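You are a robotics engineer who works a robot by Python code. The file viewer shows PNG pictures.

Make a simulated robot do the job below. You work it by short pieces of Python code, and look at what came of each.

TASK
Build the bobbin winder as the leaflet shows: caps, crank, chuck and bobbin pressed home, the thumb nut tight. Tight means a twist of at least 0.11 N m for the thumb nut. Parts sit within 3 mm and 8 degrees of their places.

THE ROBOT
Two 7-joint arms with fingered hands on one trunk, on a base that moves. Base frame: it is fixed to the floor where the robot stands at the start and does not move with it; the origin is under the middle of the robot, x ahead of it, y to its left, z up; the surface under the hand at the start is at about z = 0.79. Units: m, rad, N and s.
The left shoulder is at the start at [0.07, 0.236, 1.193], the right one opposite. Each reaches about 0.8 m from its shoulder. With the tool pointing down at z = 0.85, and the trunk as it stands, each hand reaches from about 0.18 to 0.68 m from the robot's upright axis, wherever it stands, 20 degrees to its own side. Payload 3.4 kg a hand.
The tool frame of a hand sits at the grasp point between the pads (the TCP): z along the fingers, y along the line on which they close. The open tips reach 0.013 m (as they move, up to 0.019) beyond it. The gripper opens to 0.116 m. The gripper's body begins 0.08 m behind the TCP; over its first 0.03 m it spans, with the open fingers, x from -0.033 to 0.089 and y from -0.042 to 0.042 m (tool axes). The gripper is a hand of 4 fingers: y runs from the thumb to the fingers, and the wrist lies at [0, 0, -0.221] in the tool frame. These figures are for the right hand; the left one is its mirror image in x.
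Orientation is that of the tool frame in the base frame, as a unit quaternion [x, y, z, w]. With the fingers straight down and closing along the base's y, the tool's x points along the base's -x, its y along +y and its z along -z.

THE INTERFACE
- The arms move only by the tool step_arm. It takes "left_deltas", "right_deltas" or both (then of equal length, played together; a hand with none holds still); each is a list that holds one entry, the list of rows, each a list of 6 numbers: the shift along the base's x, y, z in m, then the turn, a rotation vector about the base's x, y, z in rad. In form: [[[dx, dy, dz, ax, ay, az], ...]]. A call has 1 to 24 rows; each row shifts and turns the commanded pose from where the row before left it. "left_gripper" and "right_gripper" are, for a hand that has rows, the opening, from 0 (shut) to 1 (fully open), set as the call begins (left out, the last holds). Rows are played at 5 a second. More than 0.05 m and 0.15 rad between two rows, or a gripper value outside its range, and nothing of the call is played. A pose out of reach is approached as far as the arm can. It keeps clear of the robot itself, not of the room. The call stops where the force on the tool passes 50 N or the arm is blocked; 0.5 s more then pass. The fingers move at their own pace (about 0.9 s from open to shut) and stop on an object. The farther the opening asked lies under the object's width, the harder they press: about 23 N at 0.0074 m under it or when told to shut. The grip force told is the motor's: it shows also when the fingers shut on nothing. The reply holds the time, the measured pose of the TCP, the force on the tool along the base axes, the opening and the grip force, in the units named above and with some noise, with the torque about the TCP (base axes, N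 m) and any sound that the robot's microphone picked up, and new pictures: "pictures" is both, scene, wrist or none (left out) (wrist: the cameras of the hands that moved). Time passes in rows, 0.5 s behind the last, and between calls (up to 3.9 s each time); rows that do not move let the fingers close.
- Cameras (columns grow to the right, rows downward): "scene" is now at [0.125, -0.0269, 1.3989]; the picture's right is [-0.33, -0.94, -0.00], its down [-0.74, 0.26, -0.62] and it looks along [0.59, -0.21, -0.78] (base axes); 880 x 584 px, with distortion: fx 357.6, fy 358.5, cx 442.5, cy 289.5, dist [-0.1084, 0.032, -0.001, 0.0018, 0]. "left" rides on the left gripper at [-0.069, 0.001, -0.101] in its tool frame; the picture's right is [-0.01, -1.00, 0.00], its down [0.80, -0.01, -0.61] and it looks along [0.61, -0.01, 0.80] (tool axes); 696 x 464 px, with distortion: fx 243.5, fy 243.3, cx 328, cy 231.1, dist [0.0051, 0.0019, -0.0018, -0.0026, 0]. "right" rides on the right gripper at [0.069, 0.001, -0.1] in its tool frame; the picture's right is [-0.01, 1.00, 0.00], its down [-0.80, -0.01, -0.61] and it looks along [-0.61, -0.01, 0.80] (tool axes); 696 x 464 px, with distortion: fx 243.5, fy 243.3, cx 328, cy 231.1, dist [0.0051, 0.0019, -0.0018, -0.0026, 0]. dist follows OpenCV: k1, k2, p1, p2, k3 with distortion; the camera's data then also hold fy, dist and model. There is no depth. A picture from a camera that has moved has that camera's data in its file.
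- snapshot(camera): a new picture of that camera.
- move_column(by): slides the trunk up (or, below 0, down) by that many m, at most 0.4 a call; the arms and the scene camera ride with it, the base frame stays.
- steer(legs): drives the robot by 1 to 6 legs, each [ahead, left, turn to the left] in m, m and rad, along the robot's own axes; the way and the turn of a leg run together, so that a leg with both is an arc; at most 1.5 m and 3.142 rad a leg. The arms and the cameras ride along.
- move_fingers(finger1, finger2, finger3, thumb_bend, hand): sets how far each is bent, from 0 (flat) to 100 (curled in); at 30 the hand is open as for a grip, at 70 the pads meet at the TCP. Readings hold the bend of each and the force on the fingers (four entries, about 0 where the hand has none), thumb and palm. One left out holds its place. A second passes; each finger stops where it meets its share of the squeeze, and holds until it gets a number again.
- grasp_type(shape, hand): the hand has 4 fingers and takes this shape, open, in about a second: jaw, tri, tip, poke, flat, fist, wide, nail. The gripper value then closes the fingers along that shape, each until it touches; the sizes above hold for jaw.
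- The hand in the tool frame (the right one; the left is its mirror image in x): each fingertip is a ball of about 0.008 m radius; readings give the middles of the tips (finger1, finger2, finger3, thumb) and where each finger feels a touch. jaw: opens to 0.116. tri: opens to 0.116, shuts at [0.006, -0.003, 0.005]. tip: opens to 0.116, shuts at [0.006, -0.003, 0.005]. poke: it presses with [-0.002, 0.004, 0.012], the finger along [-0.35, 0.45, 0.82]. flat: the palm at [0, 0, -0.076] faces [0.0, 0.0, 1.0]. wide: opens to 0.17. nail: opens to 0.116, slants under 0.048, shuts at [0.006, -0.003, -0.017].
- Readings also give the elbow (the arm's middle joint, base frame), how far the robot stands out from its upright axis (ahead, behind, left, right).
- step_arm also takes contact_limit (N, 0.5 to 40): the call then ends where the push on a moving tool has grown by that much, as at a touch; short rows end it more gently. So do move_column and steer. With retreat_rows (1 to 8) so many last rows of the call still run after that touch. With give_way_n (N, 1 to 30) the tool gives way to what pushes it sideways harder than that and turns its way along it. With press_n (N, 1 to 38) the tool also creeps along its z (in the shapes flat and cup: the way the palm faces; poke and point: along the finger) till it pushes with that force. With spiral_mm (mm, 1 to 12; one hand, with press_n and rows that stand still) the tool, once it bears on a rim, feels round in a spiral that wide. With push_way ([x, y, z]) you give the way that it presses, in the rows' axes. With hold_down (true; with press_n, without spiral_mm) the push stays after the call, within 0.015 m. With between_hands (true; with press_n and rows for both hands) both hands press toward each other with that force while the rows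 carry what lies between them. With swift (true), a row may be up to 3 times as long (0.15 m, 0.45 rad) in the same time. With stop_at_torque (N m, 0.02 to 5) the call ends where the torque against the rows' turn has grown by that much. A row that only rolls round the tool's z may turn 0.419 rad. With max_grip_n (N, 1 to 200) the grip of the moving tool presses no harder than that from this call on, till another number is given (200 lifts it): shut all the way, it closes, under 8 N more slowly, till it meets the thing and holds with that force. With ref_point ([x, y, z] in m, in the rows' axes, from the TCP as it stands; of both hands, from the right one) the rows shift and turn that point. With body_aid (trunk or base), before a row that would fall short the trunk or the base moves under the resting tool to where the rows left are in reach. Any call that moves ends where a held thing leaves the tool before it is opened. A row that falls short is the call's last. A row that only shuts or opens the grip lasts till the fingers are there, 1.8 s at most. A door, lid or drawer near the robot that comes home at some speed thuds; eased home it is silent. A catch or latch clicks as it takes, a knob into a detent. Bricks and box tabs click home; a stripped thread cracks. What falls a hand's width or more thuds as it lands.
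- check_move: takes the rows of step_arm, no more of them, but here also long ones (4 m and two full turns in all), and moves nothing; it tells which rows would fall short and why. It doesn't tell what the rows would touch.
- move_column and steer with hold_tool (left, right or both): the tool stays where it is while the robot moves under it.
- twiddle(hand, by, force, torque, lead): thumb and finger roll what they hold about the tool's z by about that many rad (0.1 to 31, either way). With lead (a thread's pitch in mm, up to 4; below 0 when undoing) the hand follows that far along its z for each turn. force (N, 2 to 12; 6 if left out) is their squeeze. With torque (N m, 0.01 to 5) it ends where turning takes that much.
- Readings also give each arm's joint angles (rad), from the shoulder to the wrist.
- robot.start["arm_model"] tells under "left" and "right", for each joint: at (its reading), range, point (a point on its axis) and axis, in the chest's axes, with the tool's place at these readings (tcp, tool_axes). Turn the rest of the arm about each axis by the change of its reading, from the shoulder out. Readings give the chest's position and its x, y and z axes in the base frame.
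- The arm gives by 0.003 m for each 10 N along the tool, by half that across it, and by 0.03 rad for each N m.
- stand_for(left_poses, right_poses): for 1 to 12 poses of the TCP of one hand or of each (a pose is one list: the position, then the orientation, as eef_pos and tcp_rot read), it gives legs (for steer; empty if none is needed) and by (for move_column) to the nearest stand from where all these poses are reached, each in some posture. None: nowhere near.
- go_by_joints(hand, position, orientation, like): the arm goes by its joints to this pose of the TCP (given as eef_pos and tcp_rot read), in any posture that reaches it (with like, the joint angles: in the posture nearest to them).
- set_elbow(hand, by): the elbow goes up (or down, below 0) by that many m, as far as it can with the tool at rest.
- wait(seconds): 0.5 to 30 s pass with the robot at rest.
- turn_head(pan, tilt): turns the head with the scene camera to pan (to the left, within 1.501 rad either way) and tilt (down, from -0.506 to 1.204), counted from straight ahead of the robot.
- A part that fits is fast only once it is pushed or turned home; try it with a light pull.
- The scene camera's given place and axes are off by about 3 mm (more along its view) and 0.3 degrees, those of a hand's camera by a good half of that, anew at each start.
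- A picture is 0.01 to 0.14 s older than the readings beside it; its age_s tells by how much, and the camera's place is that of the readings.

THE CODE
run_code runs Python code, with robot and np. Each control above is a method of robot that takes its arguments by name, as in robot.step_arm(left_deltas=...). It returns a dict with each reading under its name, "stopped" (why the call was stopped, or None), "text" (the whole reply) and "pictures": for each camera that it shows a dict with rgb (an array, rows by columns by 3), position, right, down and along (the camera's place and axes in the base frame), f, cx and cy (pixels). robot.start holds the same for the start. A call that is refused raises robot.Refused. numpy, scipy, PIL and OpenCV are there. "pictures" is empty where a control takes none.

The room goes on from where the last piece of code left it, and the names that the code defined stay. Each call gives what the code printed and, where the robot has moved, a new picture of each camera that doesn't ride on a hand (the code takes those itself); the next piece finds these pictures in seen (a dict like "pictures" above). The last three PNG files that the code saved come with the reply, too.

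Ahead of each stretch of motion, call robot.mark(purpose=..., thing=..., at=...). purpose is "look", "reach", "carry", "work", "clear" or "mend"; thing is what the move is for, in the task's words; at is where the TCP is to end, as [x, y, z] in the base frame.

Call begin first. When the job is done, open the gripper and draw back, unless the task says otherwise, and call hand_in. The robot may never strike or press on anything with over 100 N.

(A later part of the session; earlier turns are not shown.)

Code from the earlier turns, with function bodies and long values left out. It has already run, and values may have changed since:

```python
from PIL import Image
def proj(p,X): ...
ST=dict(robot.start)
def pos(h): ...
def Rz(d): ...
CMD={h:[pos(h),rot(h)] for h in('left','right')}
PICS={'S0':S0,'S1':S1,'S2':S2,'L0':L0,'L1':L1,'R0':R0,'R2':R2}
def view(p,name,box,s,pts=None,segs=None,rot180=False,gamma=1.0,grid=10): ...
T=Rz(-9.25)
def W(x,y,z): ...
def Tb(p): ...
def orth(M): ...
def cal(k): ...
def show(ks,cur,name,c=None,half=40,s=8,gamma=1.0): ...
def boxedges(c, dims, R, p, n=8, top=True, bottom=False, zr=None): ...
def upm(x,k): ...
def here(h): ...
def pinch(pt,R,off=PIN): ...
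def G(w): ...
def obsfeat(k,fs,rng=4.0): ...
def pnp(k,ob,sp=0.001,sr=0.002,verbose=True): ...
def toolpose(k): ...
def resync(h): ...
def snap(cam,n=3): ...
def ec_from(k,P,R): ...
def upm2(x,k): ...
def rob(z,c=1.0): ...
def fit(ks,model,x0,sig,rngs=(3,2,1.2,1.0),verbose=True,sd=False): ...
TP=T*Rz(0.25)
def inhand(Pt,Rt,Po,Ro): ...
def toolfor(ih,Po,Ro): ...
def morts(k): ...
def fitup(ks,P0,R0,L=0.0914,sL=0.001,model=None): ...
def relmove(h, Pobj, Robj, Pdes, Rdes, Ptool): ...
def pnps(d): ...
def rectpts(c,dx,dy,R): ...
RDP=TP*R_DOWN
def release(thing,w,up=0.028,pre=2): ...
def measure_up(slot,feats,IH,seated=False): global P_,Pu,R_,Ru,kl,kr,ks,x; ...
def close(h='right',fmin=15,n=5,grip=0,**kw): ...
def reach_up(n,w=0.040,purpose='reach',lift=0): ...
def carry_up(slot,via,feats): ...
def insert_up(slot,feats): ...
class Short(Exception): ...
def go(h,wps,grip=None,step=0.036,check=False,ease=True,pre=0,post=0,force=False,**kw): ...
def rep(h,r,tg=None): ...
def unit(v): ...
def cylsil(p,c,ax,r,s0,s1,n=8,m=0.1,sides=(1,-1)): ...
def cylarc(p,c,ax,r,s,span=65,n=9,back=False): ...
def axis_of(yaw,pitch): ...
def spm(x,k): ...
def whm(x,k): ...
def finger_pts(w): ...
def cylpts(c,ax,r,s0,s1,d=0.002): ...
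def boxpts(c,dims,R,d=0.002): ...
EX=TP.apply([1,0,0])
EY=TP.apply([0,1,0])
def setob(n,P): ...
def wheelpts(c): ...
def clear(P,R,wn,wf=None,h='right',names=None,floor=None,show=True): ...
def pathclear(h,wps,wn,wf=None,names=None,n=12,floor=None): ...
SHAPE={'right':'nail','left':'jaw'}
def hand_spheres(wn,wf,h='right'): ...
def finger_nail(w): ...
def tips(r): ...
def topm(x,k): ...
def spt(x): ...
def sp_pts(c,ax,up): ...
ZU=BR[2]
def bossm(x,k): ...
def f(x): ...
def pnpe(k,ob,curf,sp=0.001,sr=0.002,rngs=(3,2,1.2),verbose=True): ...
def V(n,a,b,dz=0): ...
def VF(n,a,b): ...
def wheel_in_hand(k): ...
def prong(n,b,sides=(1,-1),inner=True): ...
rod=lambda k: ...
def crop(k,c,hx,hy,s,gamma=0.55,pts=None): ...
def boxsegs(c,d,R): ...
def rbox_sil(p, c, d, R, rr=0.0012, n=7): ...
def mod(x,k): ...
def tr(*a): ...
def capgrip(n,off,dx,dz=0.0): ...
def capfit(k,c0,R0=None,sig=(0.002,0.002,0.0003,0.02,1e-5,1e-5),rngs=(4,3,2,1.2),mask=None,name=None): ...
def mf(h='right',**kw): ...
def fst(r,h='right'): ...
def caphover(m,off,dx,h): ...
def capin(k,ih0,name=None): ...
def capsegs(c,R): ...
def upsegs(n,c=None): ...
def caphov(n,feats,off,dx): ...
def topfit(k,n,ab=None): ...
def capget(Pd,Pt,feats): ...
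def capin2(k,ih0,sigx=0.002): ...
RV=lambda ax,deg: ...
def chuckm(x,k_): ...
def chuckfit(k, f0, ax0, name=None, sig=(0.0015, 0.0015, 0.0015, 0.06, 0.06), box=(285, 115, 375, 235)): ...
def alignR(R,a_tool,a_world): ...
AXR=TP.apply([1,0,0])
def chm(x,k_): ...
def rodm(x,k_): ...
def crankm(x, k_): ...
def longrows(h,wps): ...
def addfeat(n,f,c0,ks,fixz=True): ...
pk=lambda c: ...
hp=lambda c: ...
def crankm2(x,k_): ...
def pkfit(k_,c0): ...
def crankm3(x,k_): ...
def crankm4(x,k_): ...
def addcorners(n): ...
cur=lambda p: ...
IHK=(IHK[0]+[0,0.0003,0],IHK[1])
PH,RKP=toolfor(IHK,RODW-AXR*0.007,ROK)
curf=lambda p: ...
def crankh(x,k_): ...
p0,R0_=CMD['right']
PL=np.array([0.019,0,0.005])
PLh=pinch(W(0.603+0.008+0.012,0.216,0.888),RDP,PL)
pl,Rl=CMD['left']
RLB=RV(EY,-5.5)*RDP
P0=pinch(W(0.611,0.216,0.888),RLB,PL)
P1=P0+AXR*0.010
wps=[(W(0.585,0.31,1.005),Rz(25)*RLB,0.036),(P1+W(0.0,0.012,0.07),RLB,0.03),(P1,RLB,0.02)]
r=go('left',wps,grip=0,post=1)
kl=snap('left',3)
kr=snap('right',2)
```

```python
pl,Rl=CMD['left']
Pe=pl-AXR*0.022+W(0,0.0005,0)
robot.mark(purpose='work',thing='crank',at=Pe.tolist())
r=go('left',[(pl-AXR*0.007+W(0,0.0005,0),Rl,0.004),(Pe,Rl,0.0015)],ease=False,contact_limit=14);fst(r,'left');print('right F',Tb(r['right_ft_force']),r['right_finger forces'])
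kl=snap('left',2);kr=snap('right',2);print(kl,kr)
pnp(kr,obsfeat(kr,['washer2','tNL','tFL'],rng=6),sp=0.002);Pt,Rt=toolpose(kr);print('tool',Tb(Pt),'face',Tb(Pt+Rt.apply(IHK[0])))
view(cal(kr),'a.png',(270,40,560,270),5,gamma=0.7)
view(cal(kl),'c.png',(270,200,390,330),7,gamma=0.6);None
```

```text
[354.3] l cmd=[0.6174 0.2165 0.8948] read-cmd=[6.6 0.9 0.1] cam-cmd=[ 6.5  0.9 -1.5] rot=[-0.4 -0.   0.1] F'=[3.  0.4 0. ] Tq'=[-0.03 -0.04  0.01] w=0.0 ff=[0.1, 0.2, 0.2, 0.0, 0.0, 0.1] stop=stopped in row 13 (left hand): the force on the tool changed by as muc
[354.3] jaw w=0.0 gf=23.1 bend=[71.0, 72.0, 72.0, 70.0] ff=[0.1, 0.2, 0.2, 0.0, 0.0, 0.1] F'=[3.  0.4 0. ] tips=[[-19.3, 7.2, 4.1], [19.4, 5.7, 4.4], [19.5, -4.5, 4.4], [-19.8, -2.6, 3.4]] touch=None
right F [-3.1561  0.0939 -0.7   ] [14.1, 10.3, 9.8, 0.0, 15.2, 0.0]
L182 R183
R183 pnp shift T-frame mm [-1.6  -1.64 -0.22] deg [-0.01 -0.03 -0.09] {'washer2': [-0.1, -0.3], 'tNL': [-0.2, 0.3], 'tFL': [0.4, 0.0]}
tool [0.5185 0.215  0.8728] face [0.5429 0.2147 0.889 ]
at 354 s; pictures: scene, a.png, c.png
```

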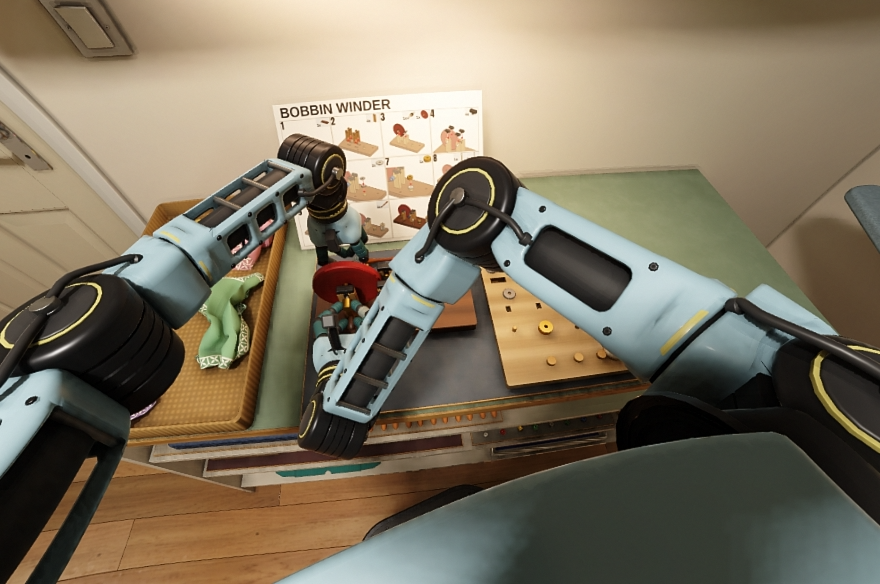

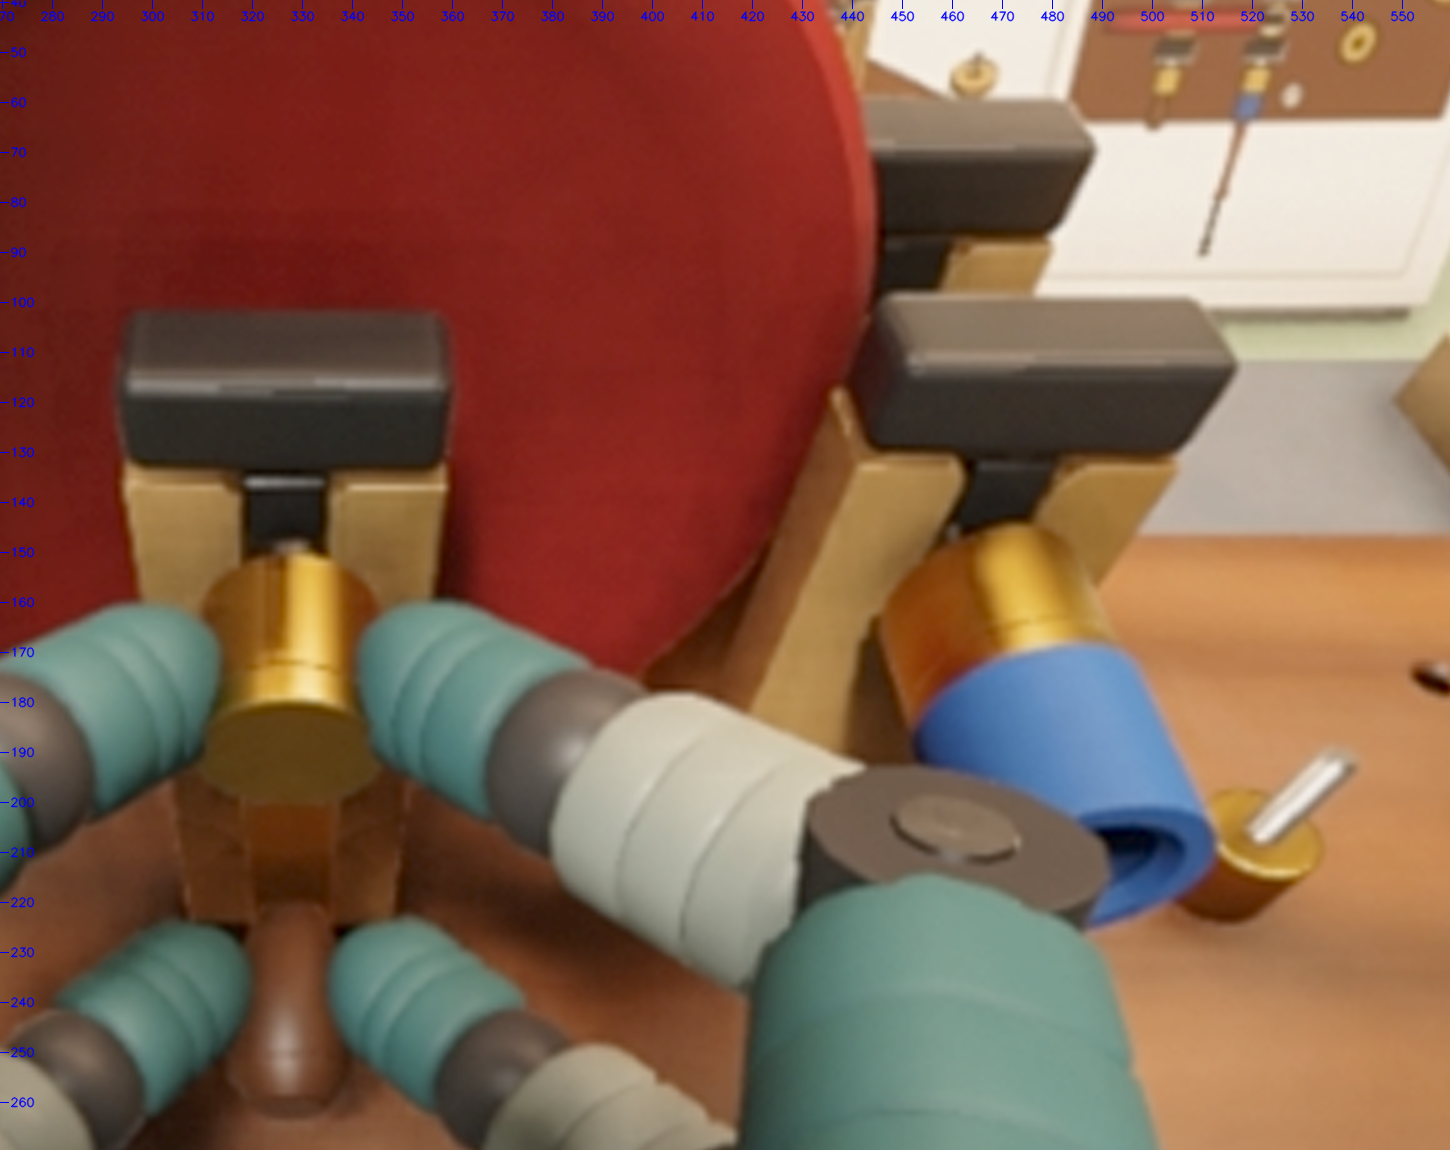

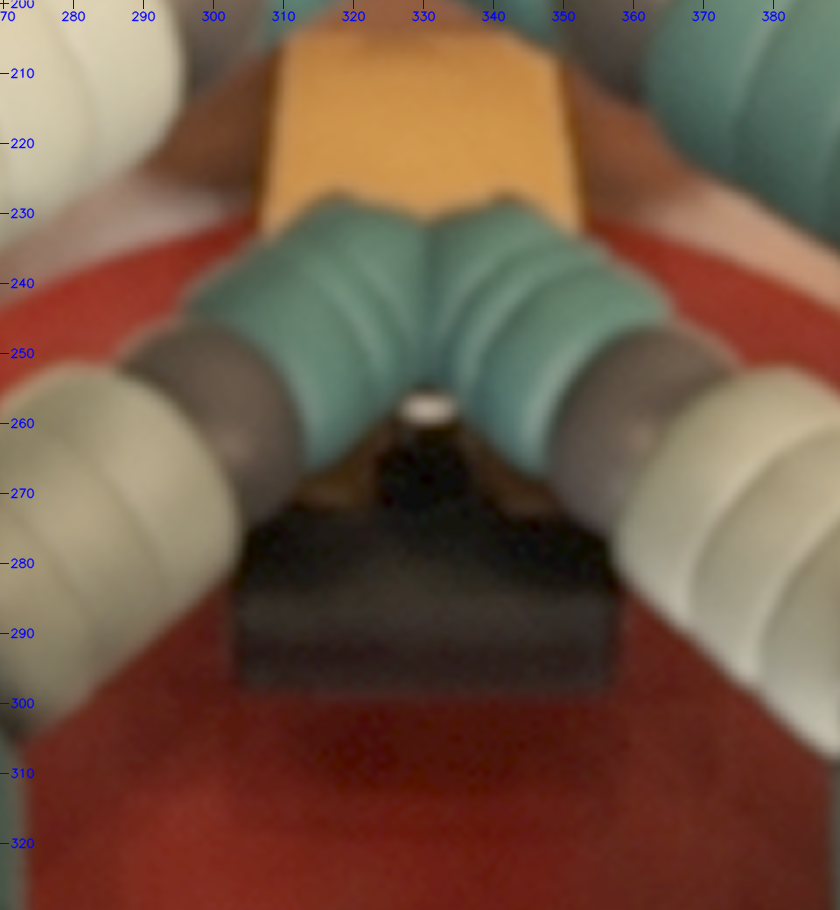

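```python
r=go('right',[],grip=0,pre=4,max_grip_n=200);fst(r)
pl,Rl=CMD['left']
Pe=pl-AXR*0.014
r=go('left',[(Pe,Rl,0.002)],ease=False,contact_limit=18);fst(r,'left');print('right F',Tb(r['right_ft_force']),r['right_finger forces'])
kr=snap('right',2);print(kr)
pnp(kr,obsfeat(kr,['washer2','tNL','tFL'],rng=6),sp=0.002);Pt,Rt=toolpose(kr);print('tool',Tb(Pt),'face',Tb(Pt+Rt.apply(IHK[0])))
view(cal(kr),'a.png',(270,40,560,270),5,gamma=0.7);None
```

```text
[355.1] r cmd=[0.5224 0.2161 0.8726] read-cmd=[-5.2 -0.  -0.4] cam-cmd=[-2.2  0.2  0.4] rot=[-0.  -0.1  0.4] F'=[-2.3  0.9  2.3] Tq'=[-0.03  0.01  0.02] w=0.014 ff=[21.1, 17.5, 17.4, 0.0, 22.5, 0.1] stop=None
[355.1] tip w=0.014 gf=23.2 bend=[67.0, 68.0, 68.0, 65.0] ff=[21.1, 17.5, 17.4, 0.0, 22.5, 0.1] F'=[-2.3  0.9  2.3] tips=[[19.1, 12.8, 2.9], [-19.1, 11.1, 4.3], [-19.5, -11.4, 2.8], [18.7, -12.1, 3.5]] touch=[[0.0175, 0.0087, 0.0033], [-0.0201, 0.0067, 0.0051], [-0.0197, -0.0059, 0.0051], [0.0171, -0.0082, 0.0035]]
[357.3] l cmd=[0.61   0.2174 0.8941] read-cmd=[ 6.2 -1.4 -1.3] cam-cmd=[ 6.2 -2.5 -0.4] rot=[-0.  -0.   0.2] F'=[ 7.8 -1.9 -1.8] Tq'=[-0.01 -0.03  0.04] w=0.0 ff=[0.0, 1.2, 0.8, 0.0, 0.0, 0.1] stop=stopped in row 7 (left hand): the force on the tool changed by as much heard: pop, pop
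[357.3] jaw w=0.0 gf=23.1 bend=[71.0, 71.0, 75.0, 70.0] ff=[0.0, 1.2, 0.8, 0.0, 0.0, 0.1] F'=[ 7.8 -1.9 -1.8] tips=[[-19.3, 7.2, 4.1], [18.6, 6.2, 5.2], [18.6, 1.0, 0.3], [-19.4, -3.5, 4.1]] touch=[None, [0.0258, 0.0168, -0.0104], [0.0268, -0.012, -0.0138], None]
right F [2.0222 0.0254 9.9   ] [18.6, 15.5, 15.8, 0.0, 18.7, 0.1]
R184
R184 pnp shift T-frame mm [-0.48 -1.29  0.94] deg [-0.02 -0.06 -0.06] {'washer2': [-0.0, -0.1], 'tNL': [-0.2, 0.2], 'tFL': [0.4, -0.1]}
tool [0.517  0.2151 0.8764] face [0.5413 0.2147 0.8927]
at 357 s; pictures: scene, a.png
```

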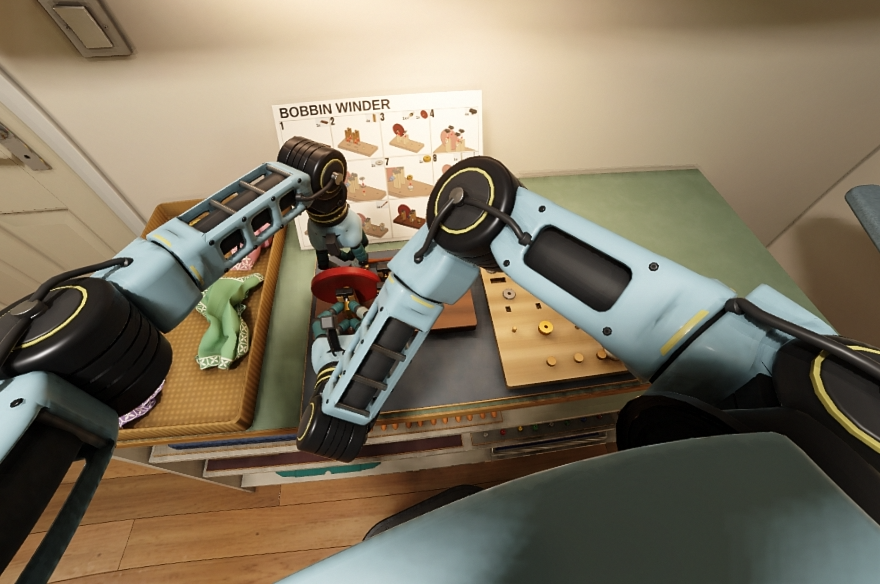

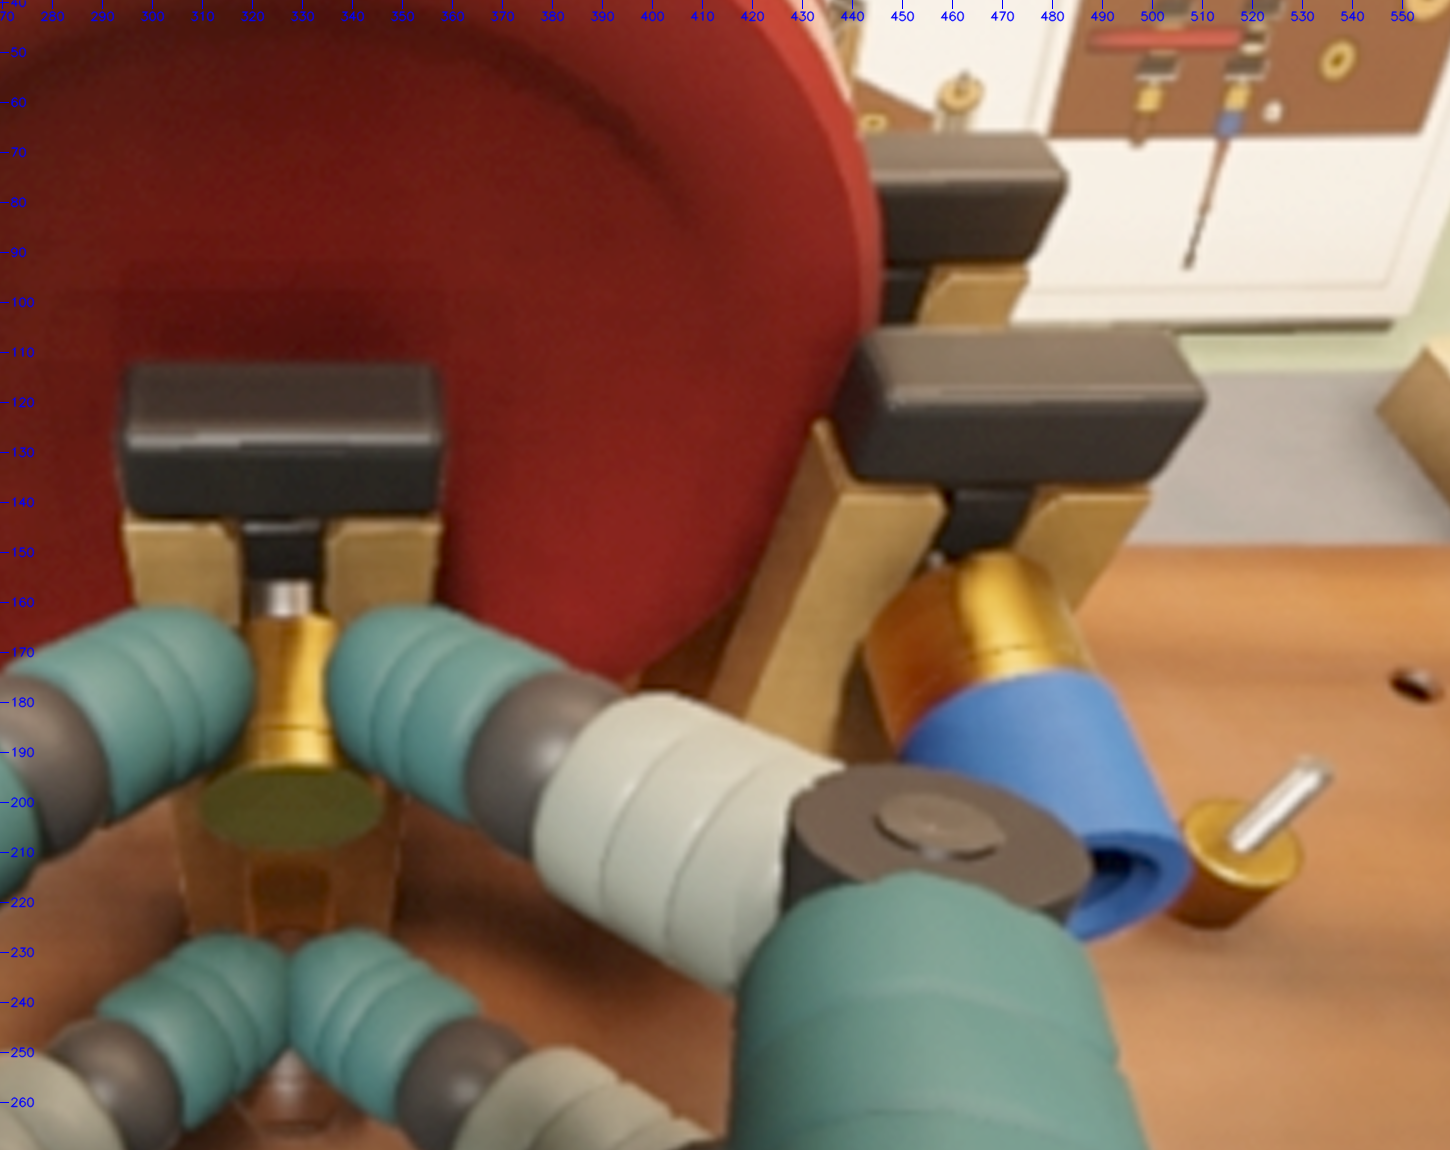

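```python
kl=snap('left',2);ks=snap('scene',2);print(kl,ks)
Image.fromarray(PICS['R184']['rgb']).resize((1392,928),Image.LANCZOS).save('a.png')
view(cal(kl),'b.png',(230,170,430,360),6,gamma=0.5)
view(cal(ks),'c.png',(295,235,405,355),9,gamma=0.7);None
```

```text
L185 S186
at 357 s; pictures: a.png, b.png, c.png
```

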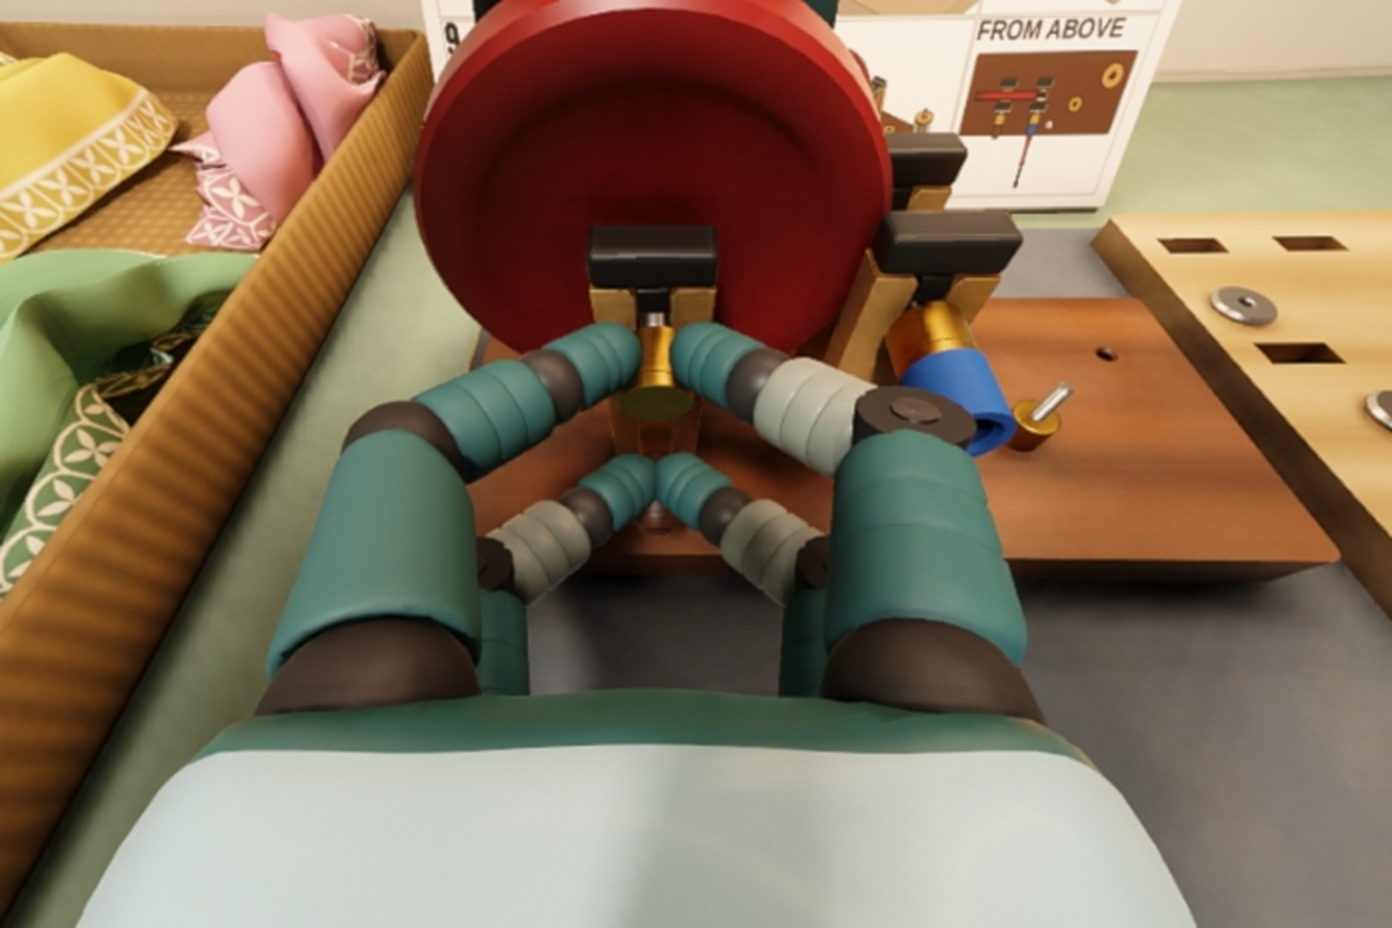

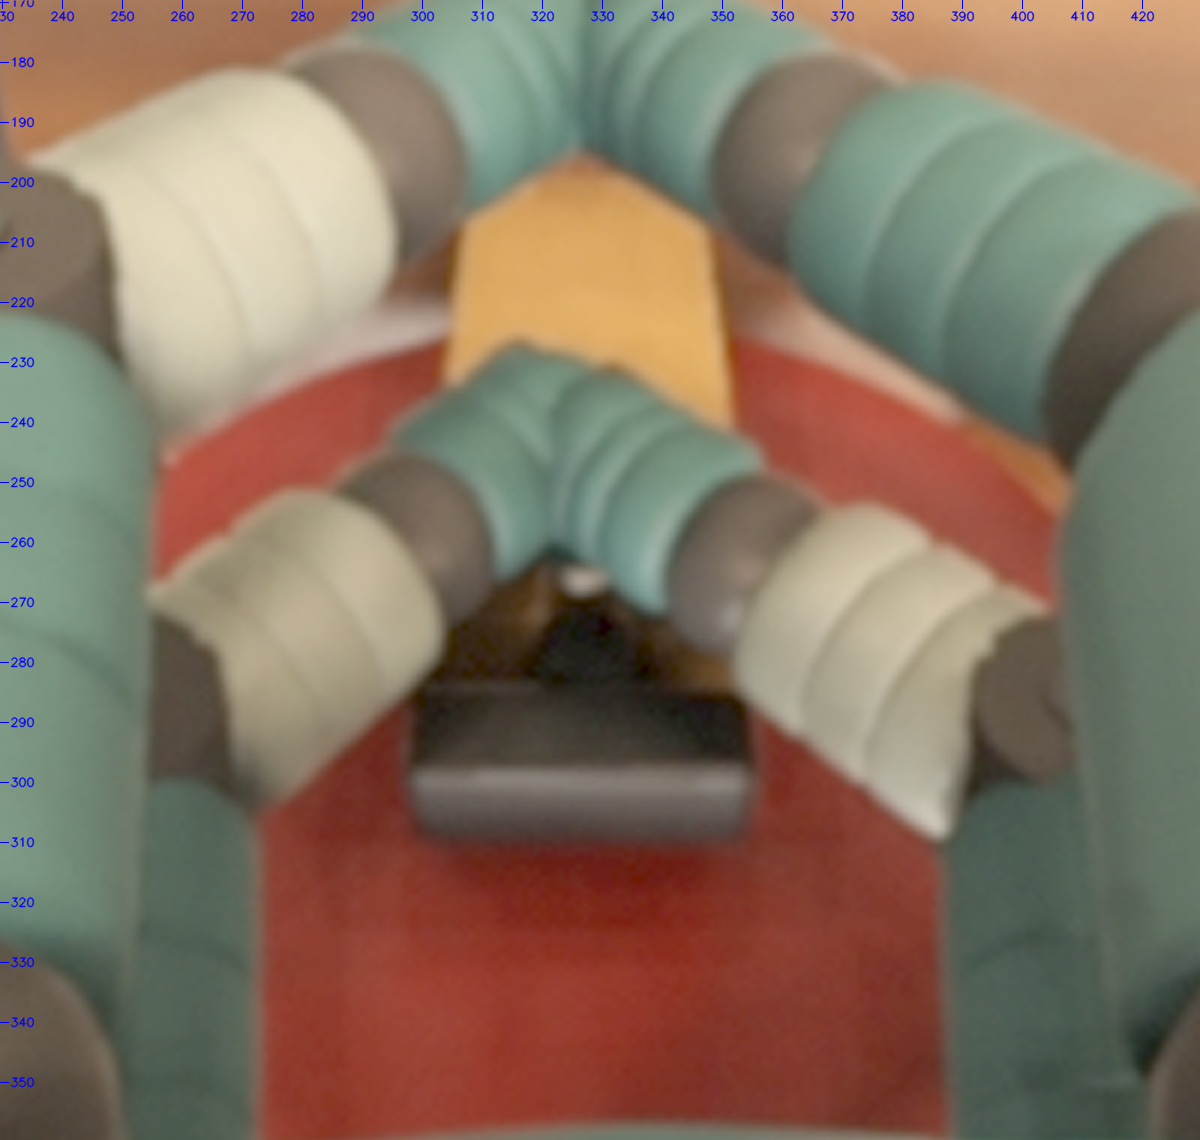

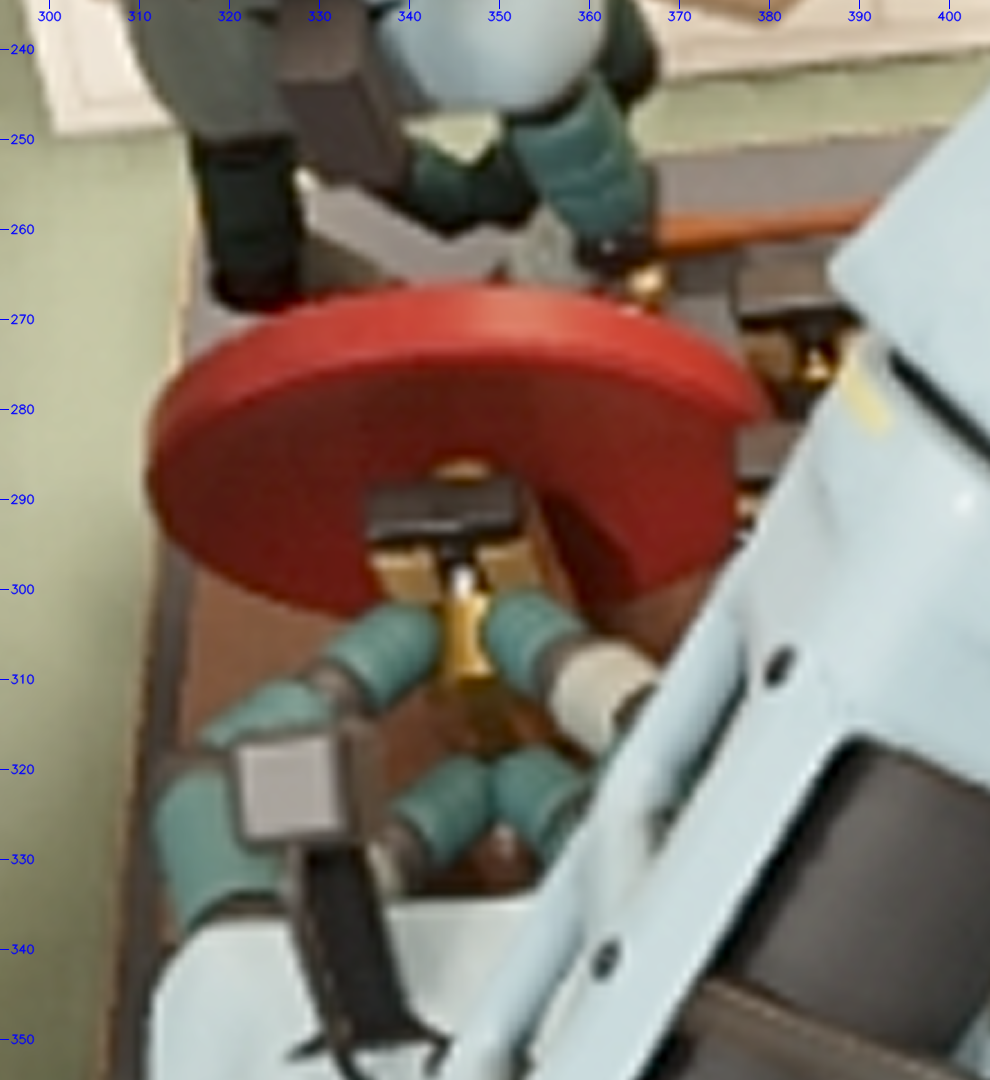

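```python
import inspect
kr=snap('right');kl=snap('left');ks=snap('scene')
print(kr,kl,ks)
view(PICS[kr],'a.png',(130,60,530,400),2.5,grid=20)
view(PICS[kl],'b.png',(130,60,530,400),2.5,grid=20)
c=proj(PICS[ks],[W(0.56,0.2,0.88)])[0];print(c)
view(PICS[ks],'c.png',(c[0]-80,c[1]-70,c[0]+110,c[1]+70),5,grid=20)
print(ST['right_ft_force'],ST['left_ft_force'],ST['right_finger forces'],ST['left_finger forces'])
print(RKP.as_matrix(), (T.inv()*RKP).as_matrix())
```

```text
R187 L188 S189
[358.7325 292.1217]
[2.0, -0.3, 9.9] [7.4, -3.1, -1.8] [18.6, 15.5, 15.8, 0.0, 18.7, 0.1] [0.0, 1.2, 0.8, 0.0, 0.0, 0.1]
[[ 0.3436 -0.1515  0.9268]
 [-0.0473 -0.9884 -0.144 ]
 [ 0.9379  0.0057 -0.3468]] [[ 0.3468  0.0093  0.9379]
 [ 0.0085 -0.9999  0.0068]
 [ 0.9379  0.0057 -0.3468]]
at 357 s; pictures: a.png, b.png, c.png
```

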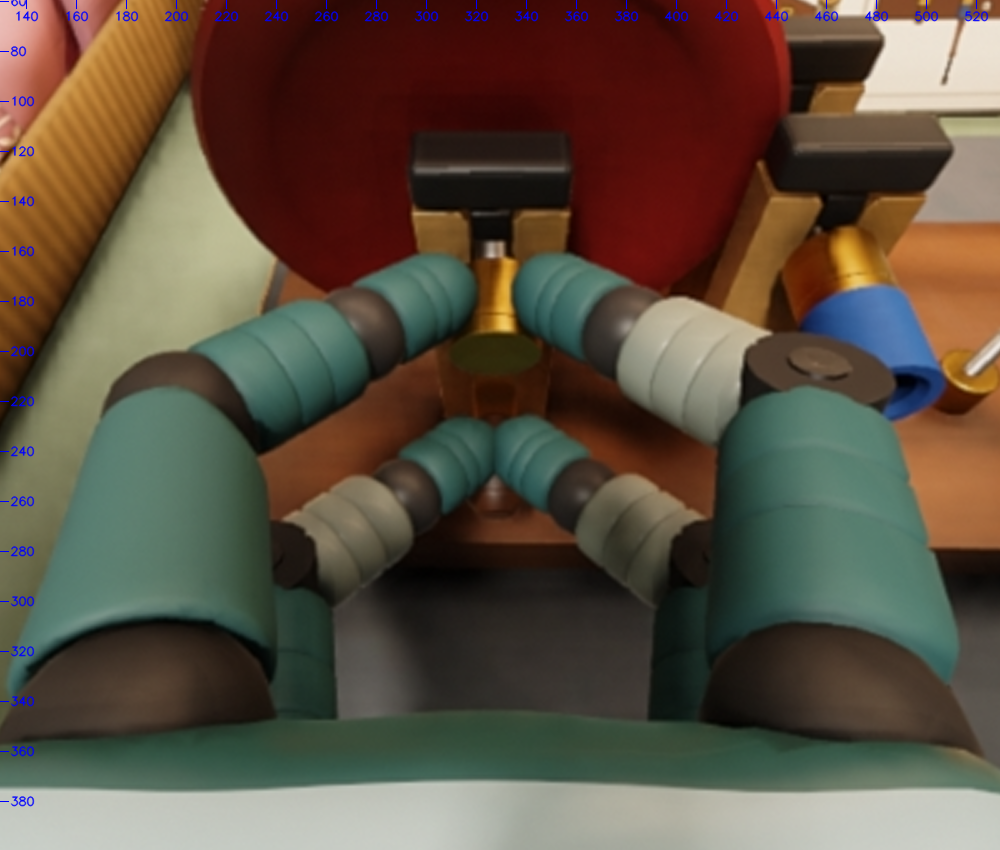

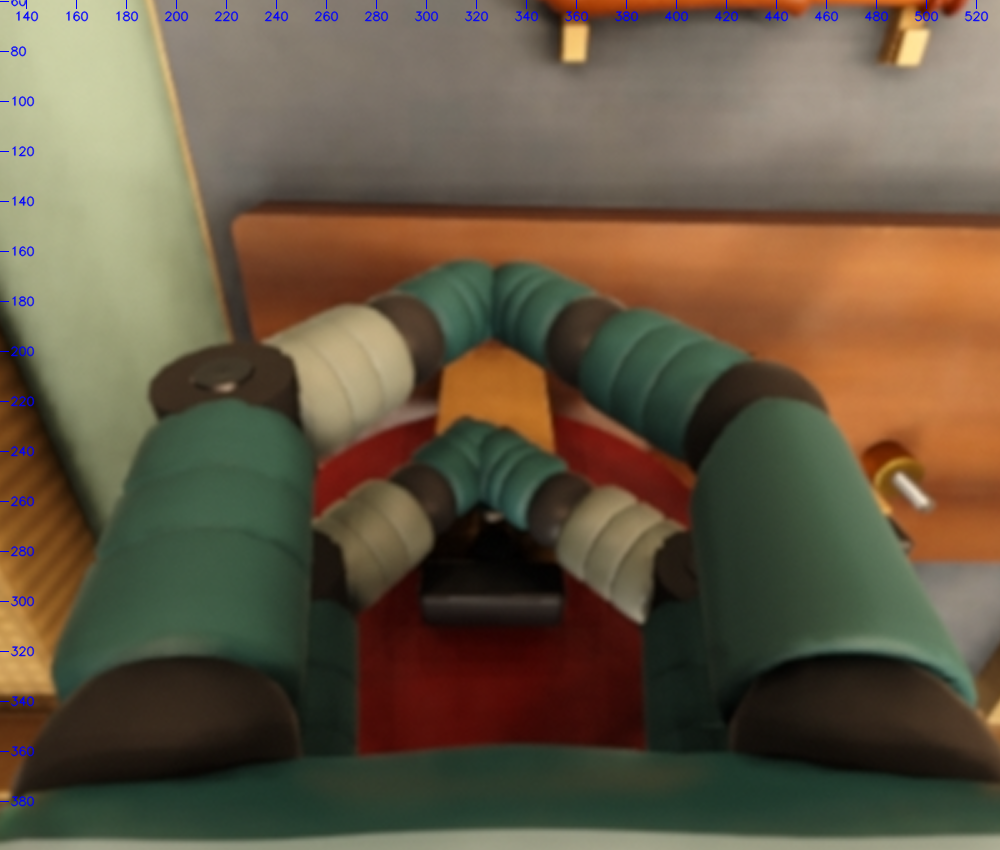

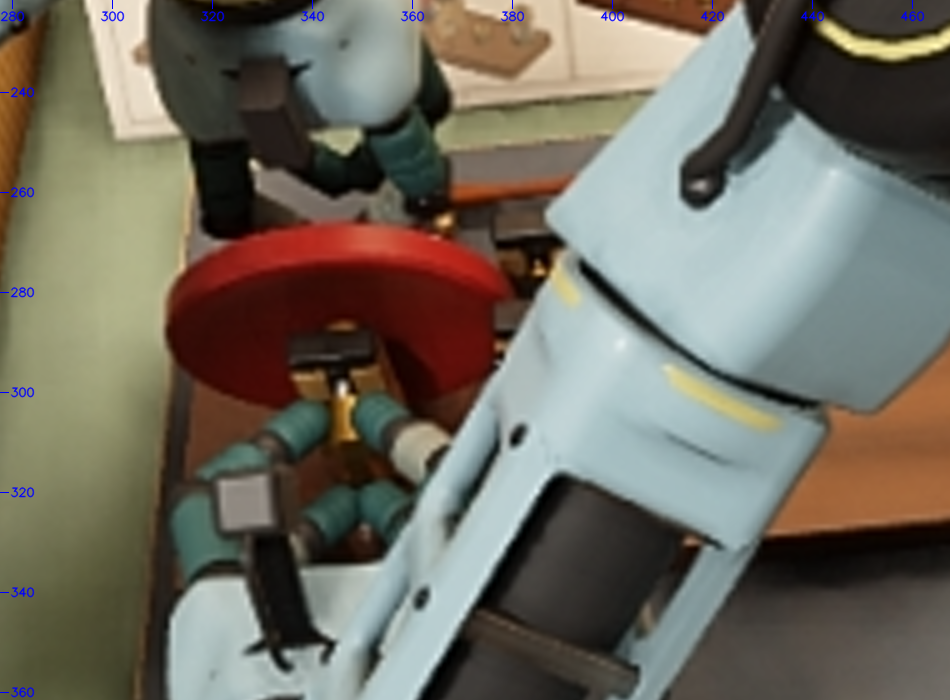

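```python
pl,Rl=CMD['left'];print(Tb(pl),Tb(pos('left')))
tl=pl+T.apply([0.012,0,0.002])
robot.mark(purpose='mend',thing='crank',at=tl.tolist())
r=go('left',[(tl,Rl,0.004)],ease=False)
print(r['text'][-600:])
```

```text
[0.6162 0.2154 0.8933] [0.6162 0.216  0.8928]
[358.6] l cmd=[0.6282 0.2154 0.8953] read-cmd=[-1.2  0.6 -1.9] cam-cmd=[-2.6  0.2  1.1] rot=[-0.   0.2 -0. ] F'=[ 0.3  0.1 -0.1] Tq'=[ 0.03 -0.01 -0.01] w=0.0 ff=[0.0, 0.1, 0.0, 0.0, 0.0, 0.1] stop=None
098, 0.0016]]
right_touch: [[0.0174, 0.0071, 0.0031], [-0.0228, 0.0053, 0.0079], [-0.0228, -0.0048, 0.0078], [0.0172, -0.0062, 0.0032]]
right_joint angles: [1.485, -0.138, -2.3, 1.719, -2.651, 1.822, 0.911]
right_elbow: [0.4291, -0.0512, 1.1487]
left joints allow a turn about the tool's z of: [1.92, -4.014]
trunk travel left (down, up): [-0.699, 0.241]
robot x, y, heading: [0.0742, 0.0787, 0.135]
stands out: [0.662, 0.263, 0.296, 0.296]
chest position: [0.0768, 0.0794, 1.1936]
chest axes: [[0.9903, 0.1392, -0.0024], [-0.1392, 0.9903, 0.0003], [0.0024, 0.0, 1.0]]
head pan, tilt: [-0.421, 0.949]
at 359 s; pictures: scene
```

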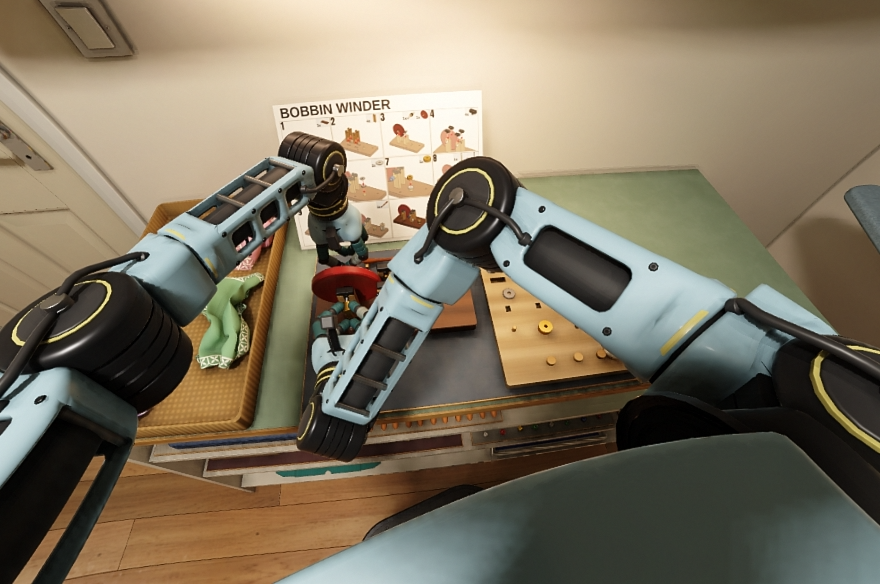

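```python
print(Tb(ST['right_ft_force']),ST['right_finger forces'])
kl=snap('left')
p0,R0=CMD['right'];print(Tb(p0),Tb(pos('right')))
tr=p0+np.array([0,0,0.002])
robot.mark(purpose='mend',thing='crank',at=tr.tolist())
r=go('right',[(tr,R0,0.001)],grip=G(0.034),ease=False,post=1)
kr=snap('right');kl2=snap('left');print(kl,kr,kl2)
view(PICS[kr],'a.png',(200,20,500,300),3.3,grid=20)
a=view(PICS[kl],None,(240,170,420,370),3,grid=20,gamma=0.6);b=view(PICS[kl2],None,(240,170,420,370),3,grid=20,gamma=0.6)
Image.fromarray(np.hstack([a,b])).save('b.png')
```

```text
[ 1.7399 -0.7298  9.1   ] [18.2, 15.0, 15.2, 0.0, 17.8, 0.0]
[0.5224 0.2161 0.8726] [0.5155 0.2146 0.8762]
[360.7] r cmd=[0.5224 0.2161 0.8746] read-cmd=[-6.9 -1.3  1.2] cam-cmd=[-5.8  1.6  2.8] rot=[ 0.1 -0.3  0.2] F'=[-0.2  0.9 -0.7] Tq'=[ 0.   -0.01 -0.02] w=0.0342 ff=[0.0, 0.1, 0.1, 0.0, 0.0, 0.1] stop=None
L190 R191 L192
at 361 s; pictures: scene, a.png, b.png
```

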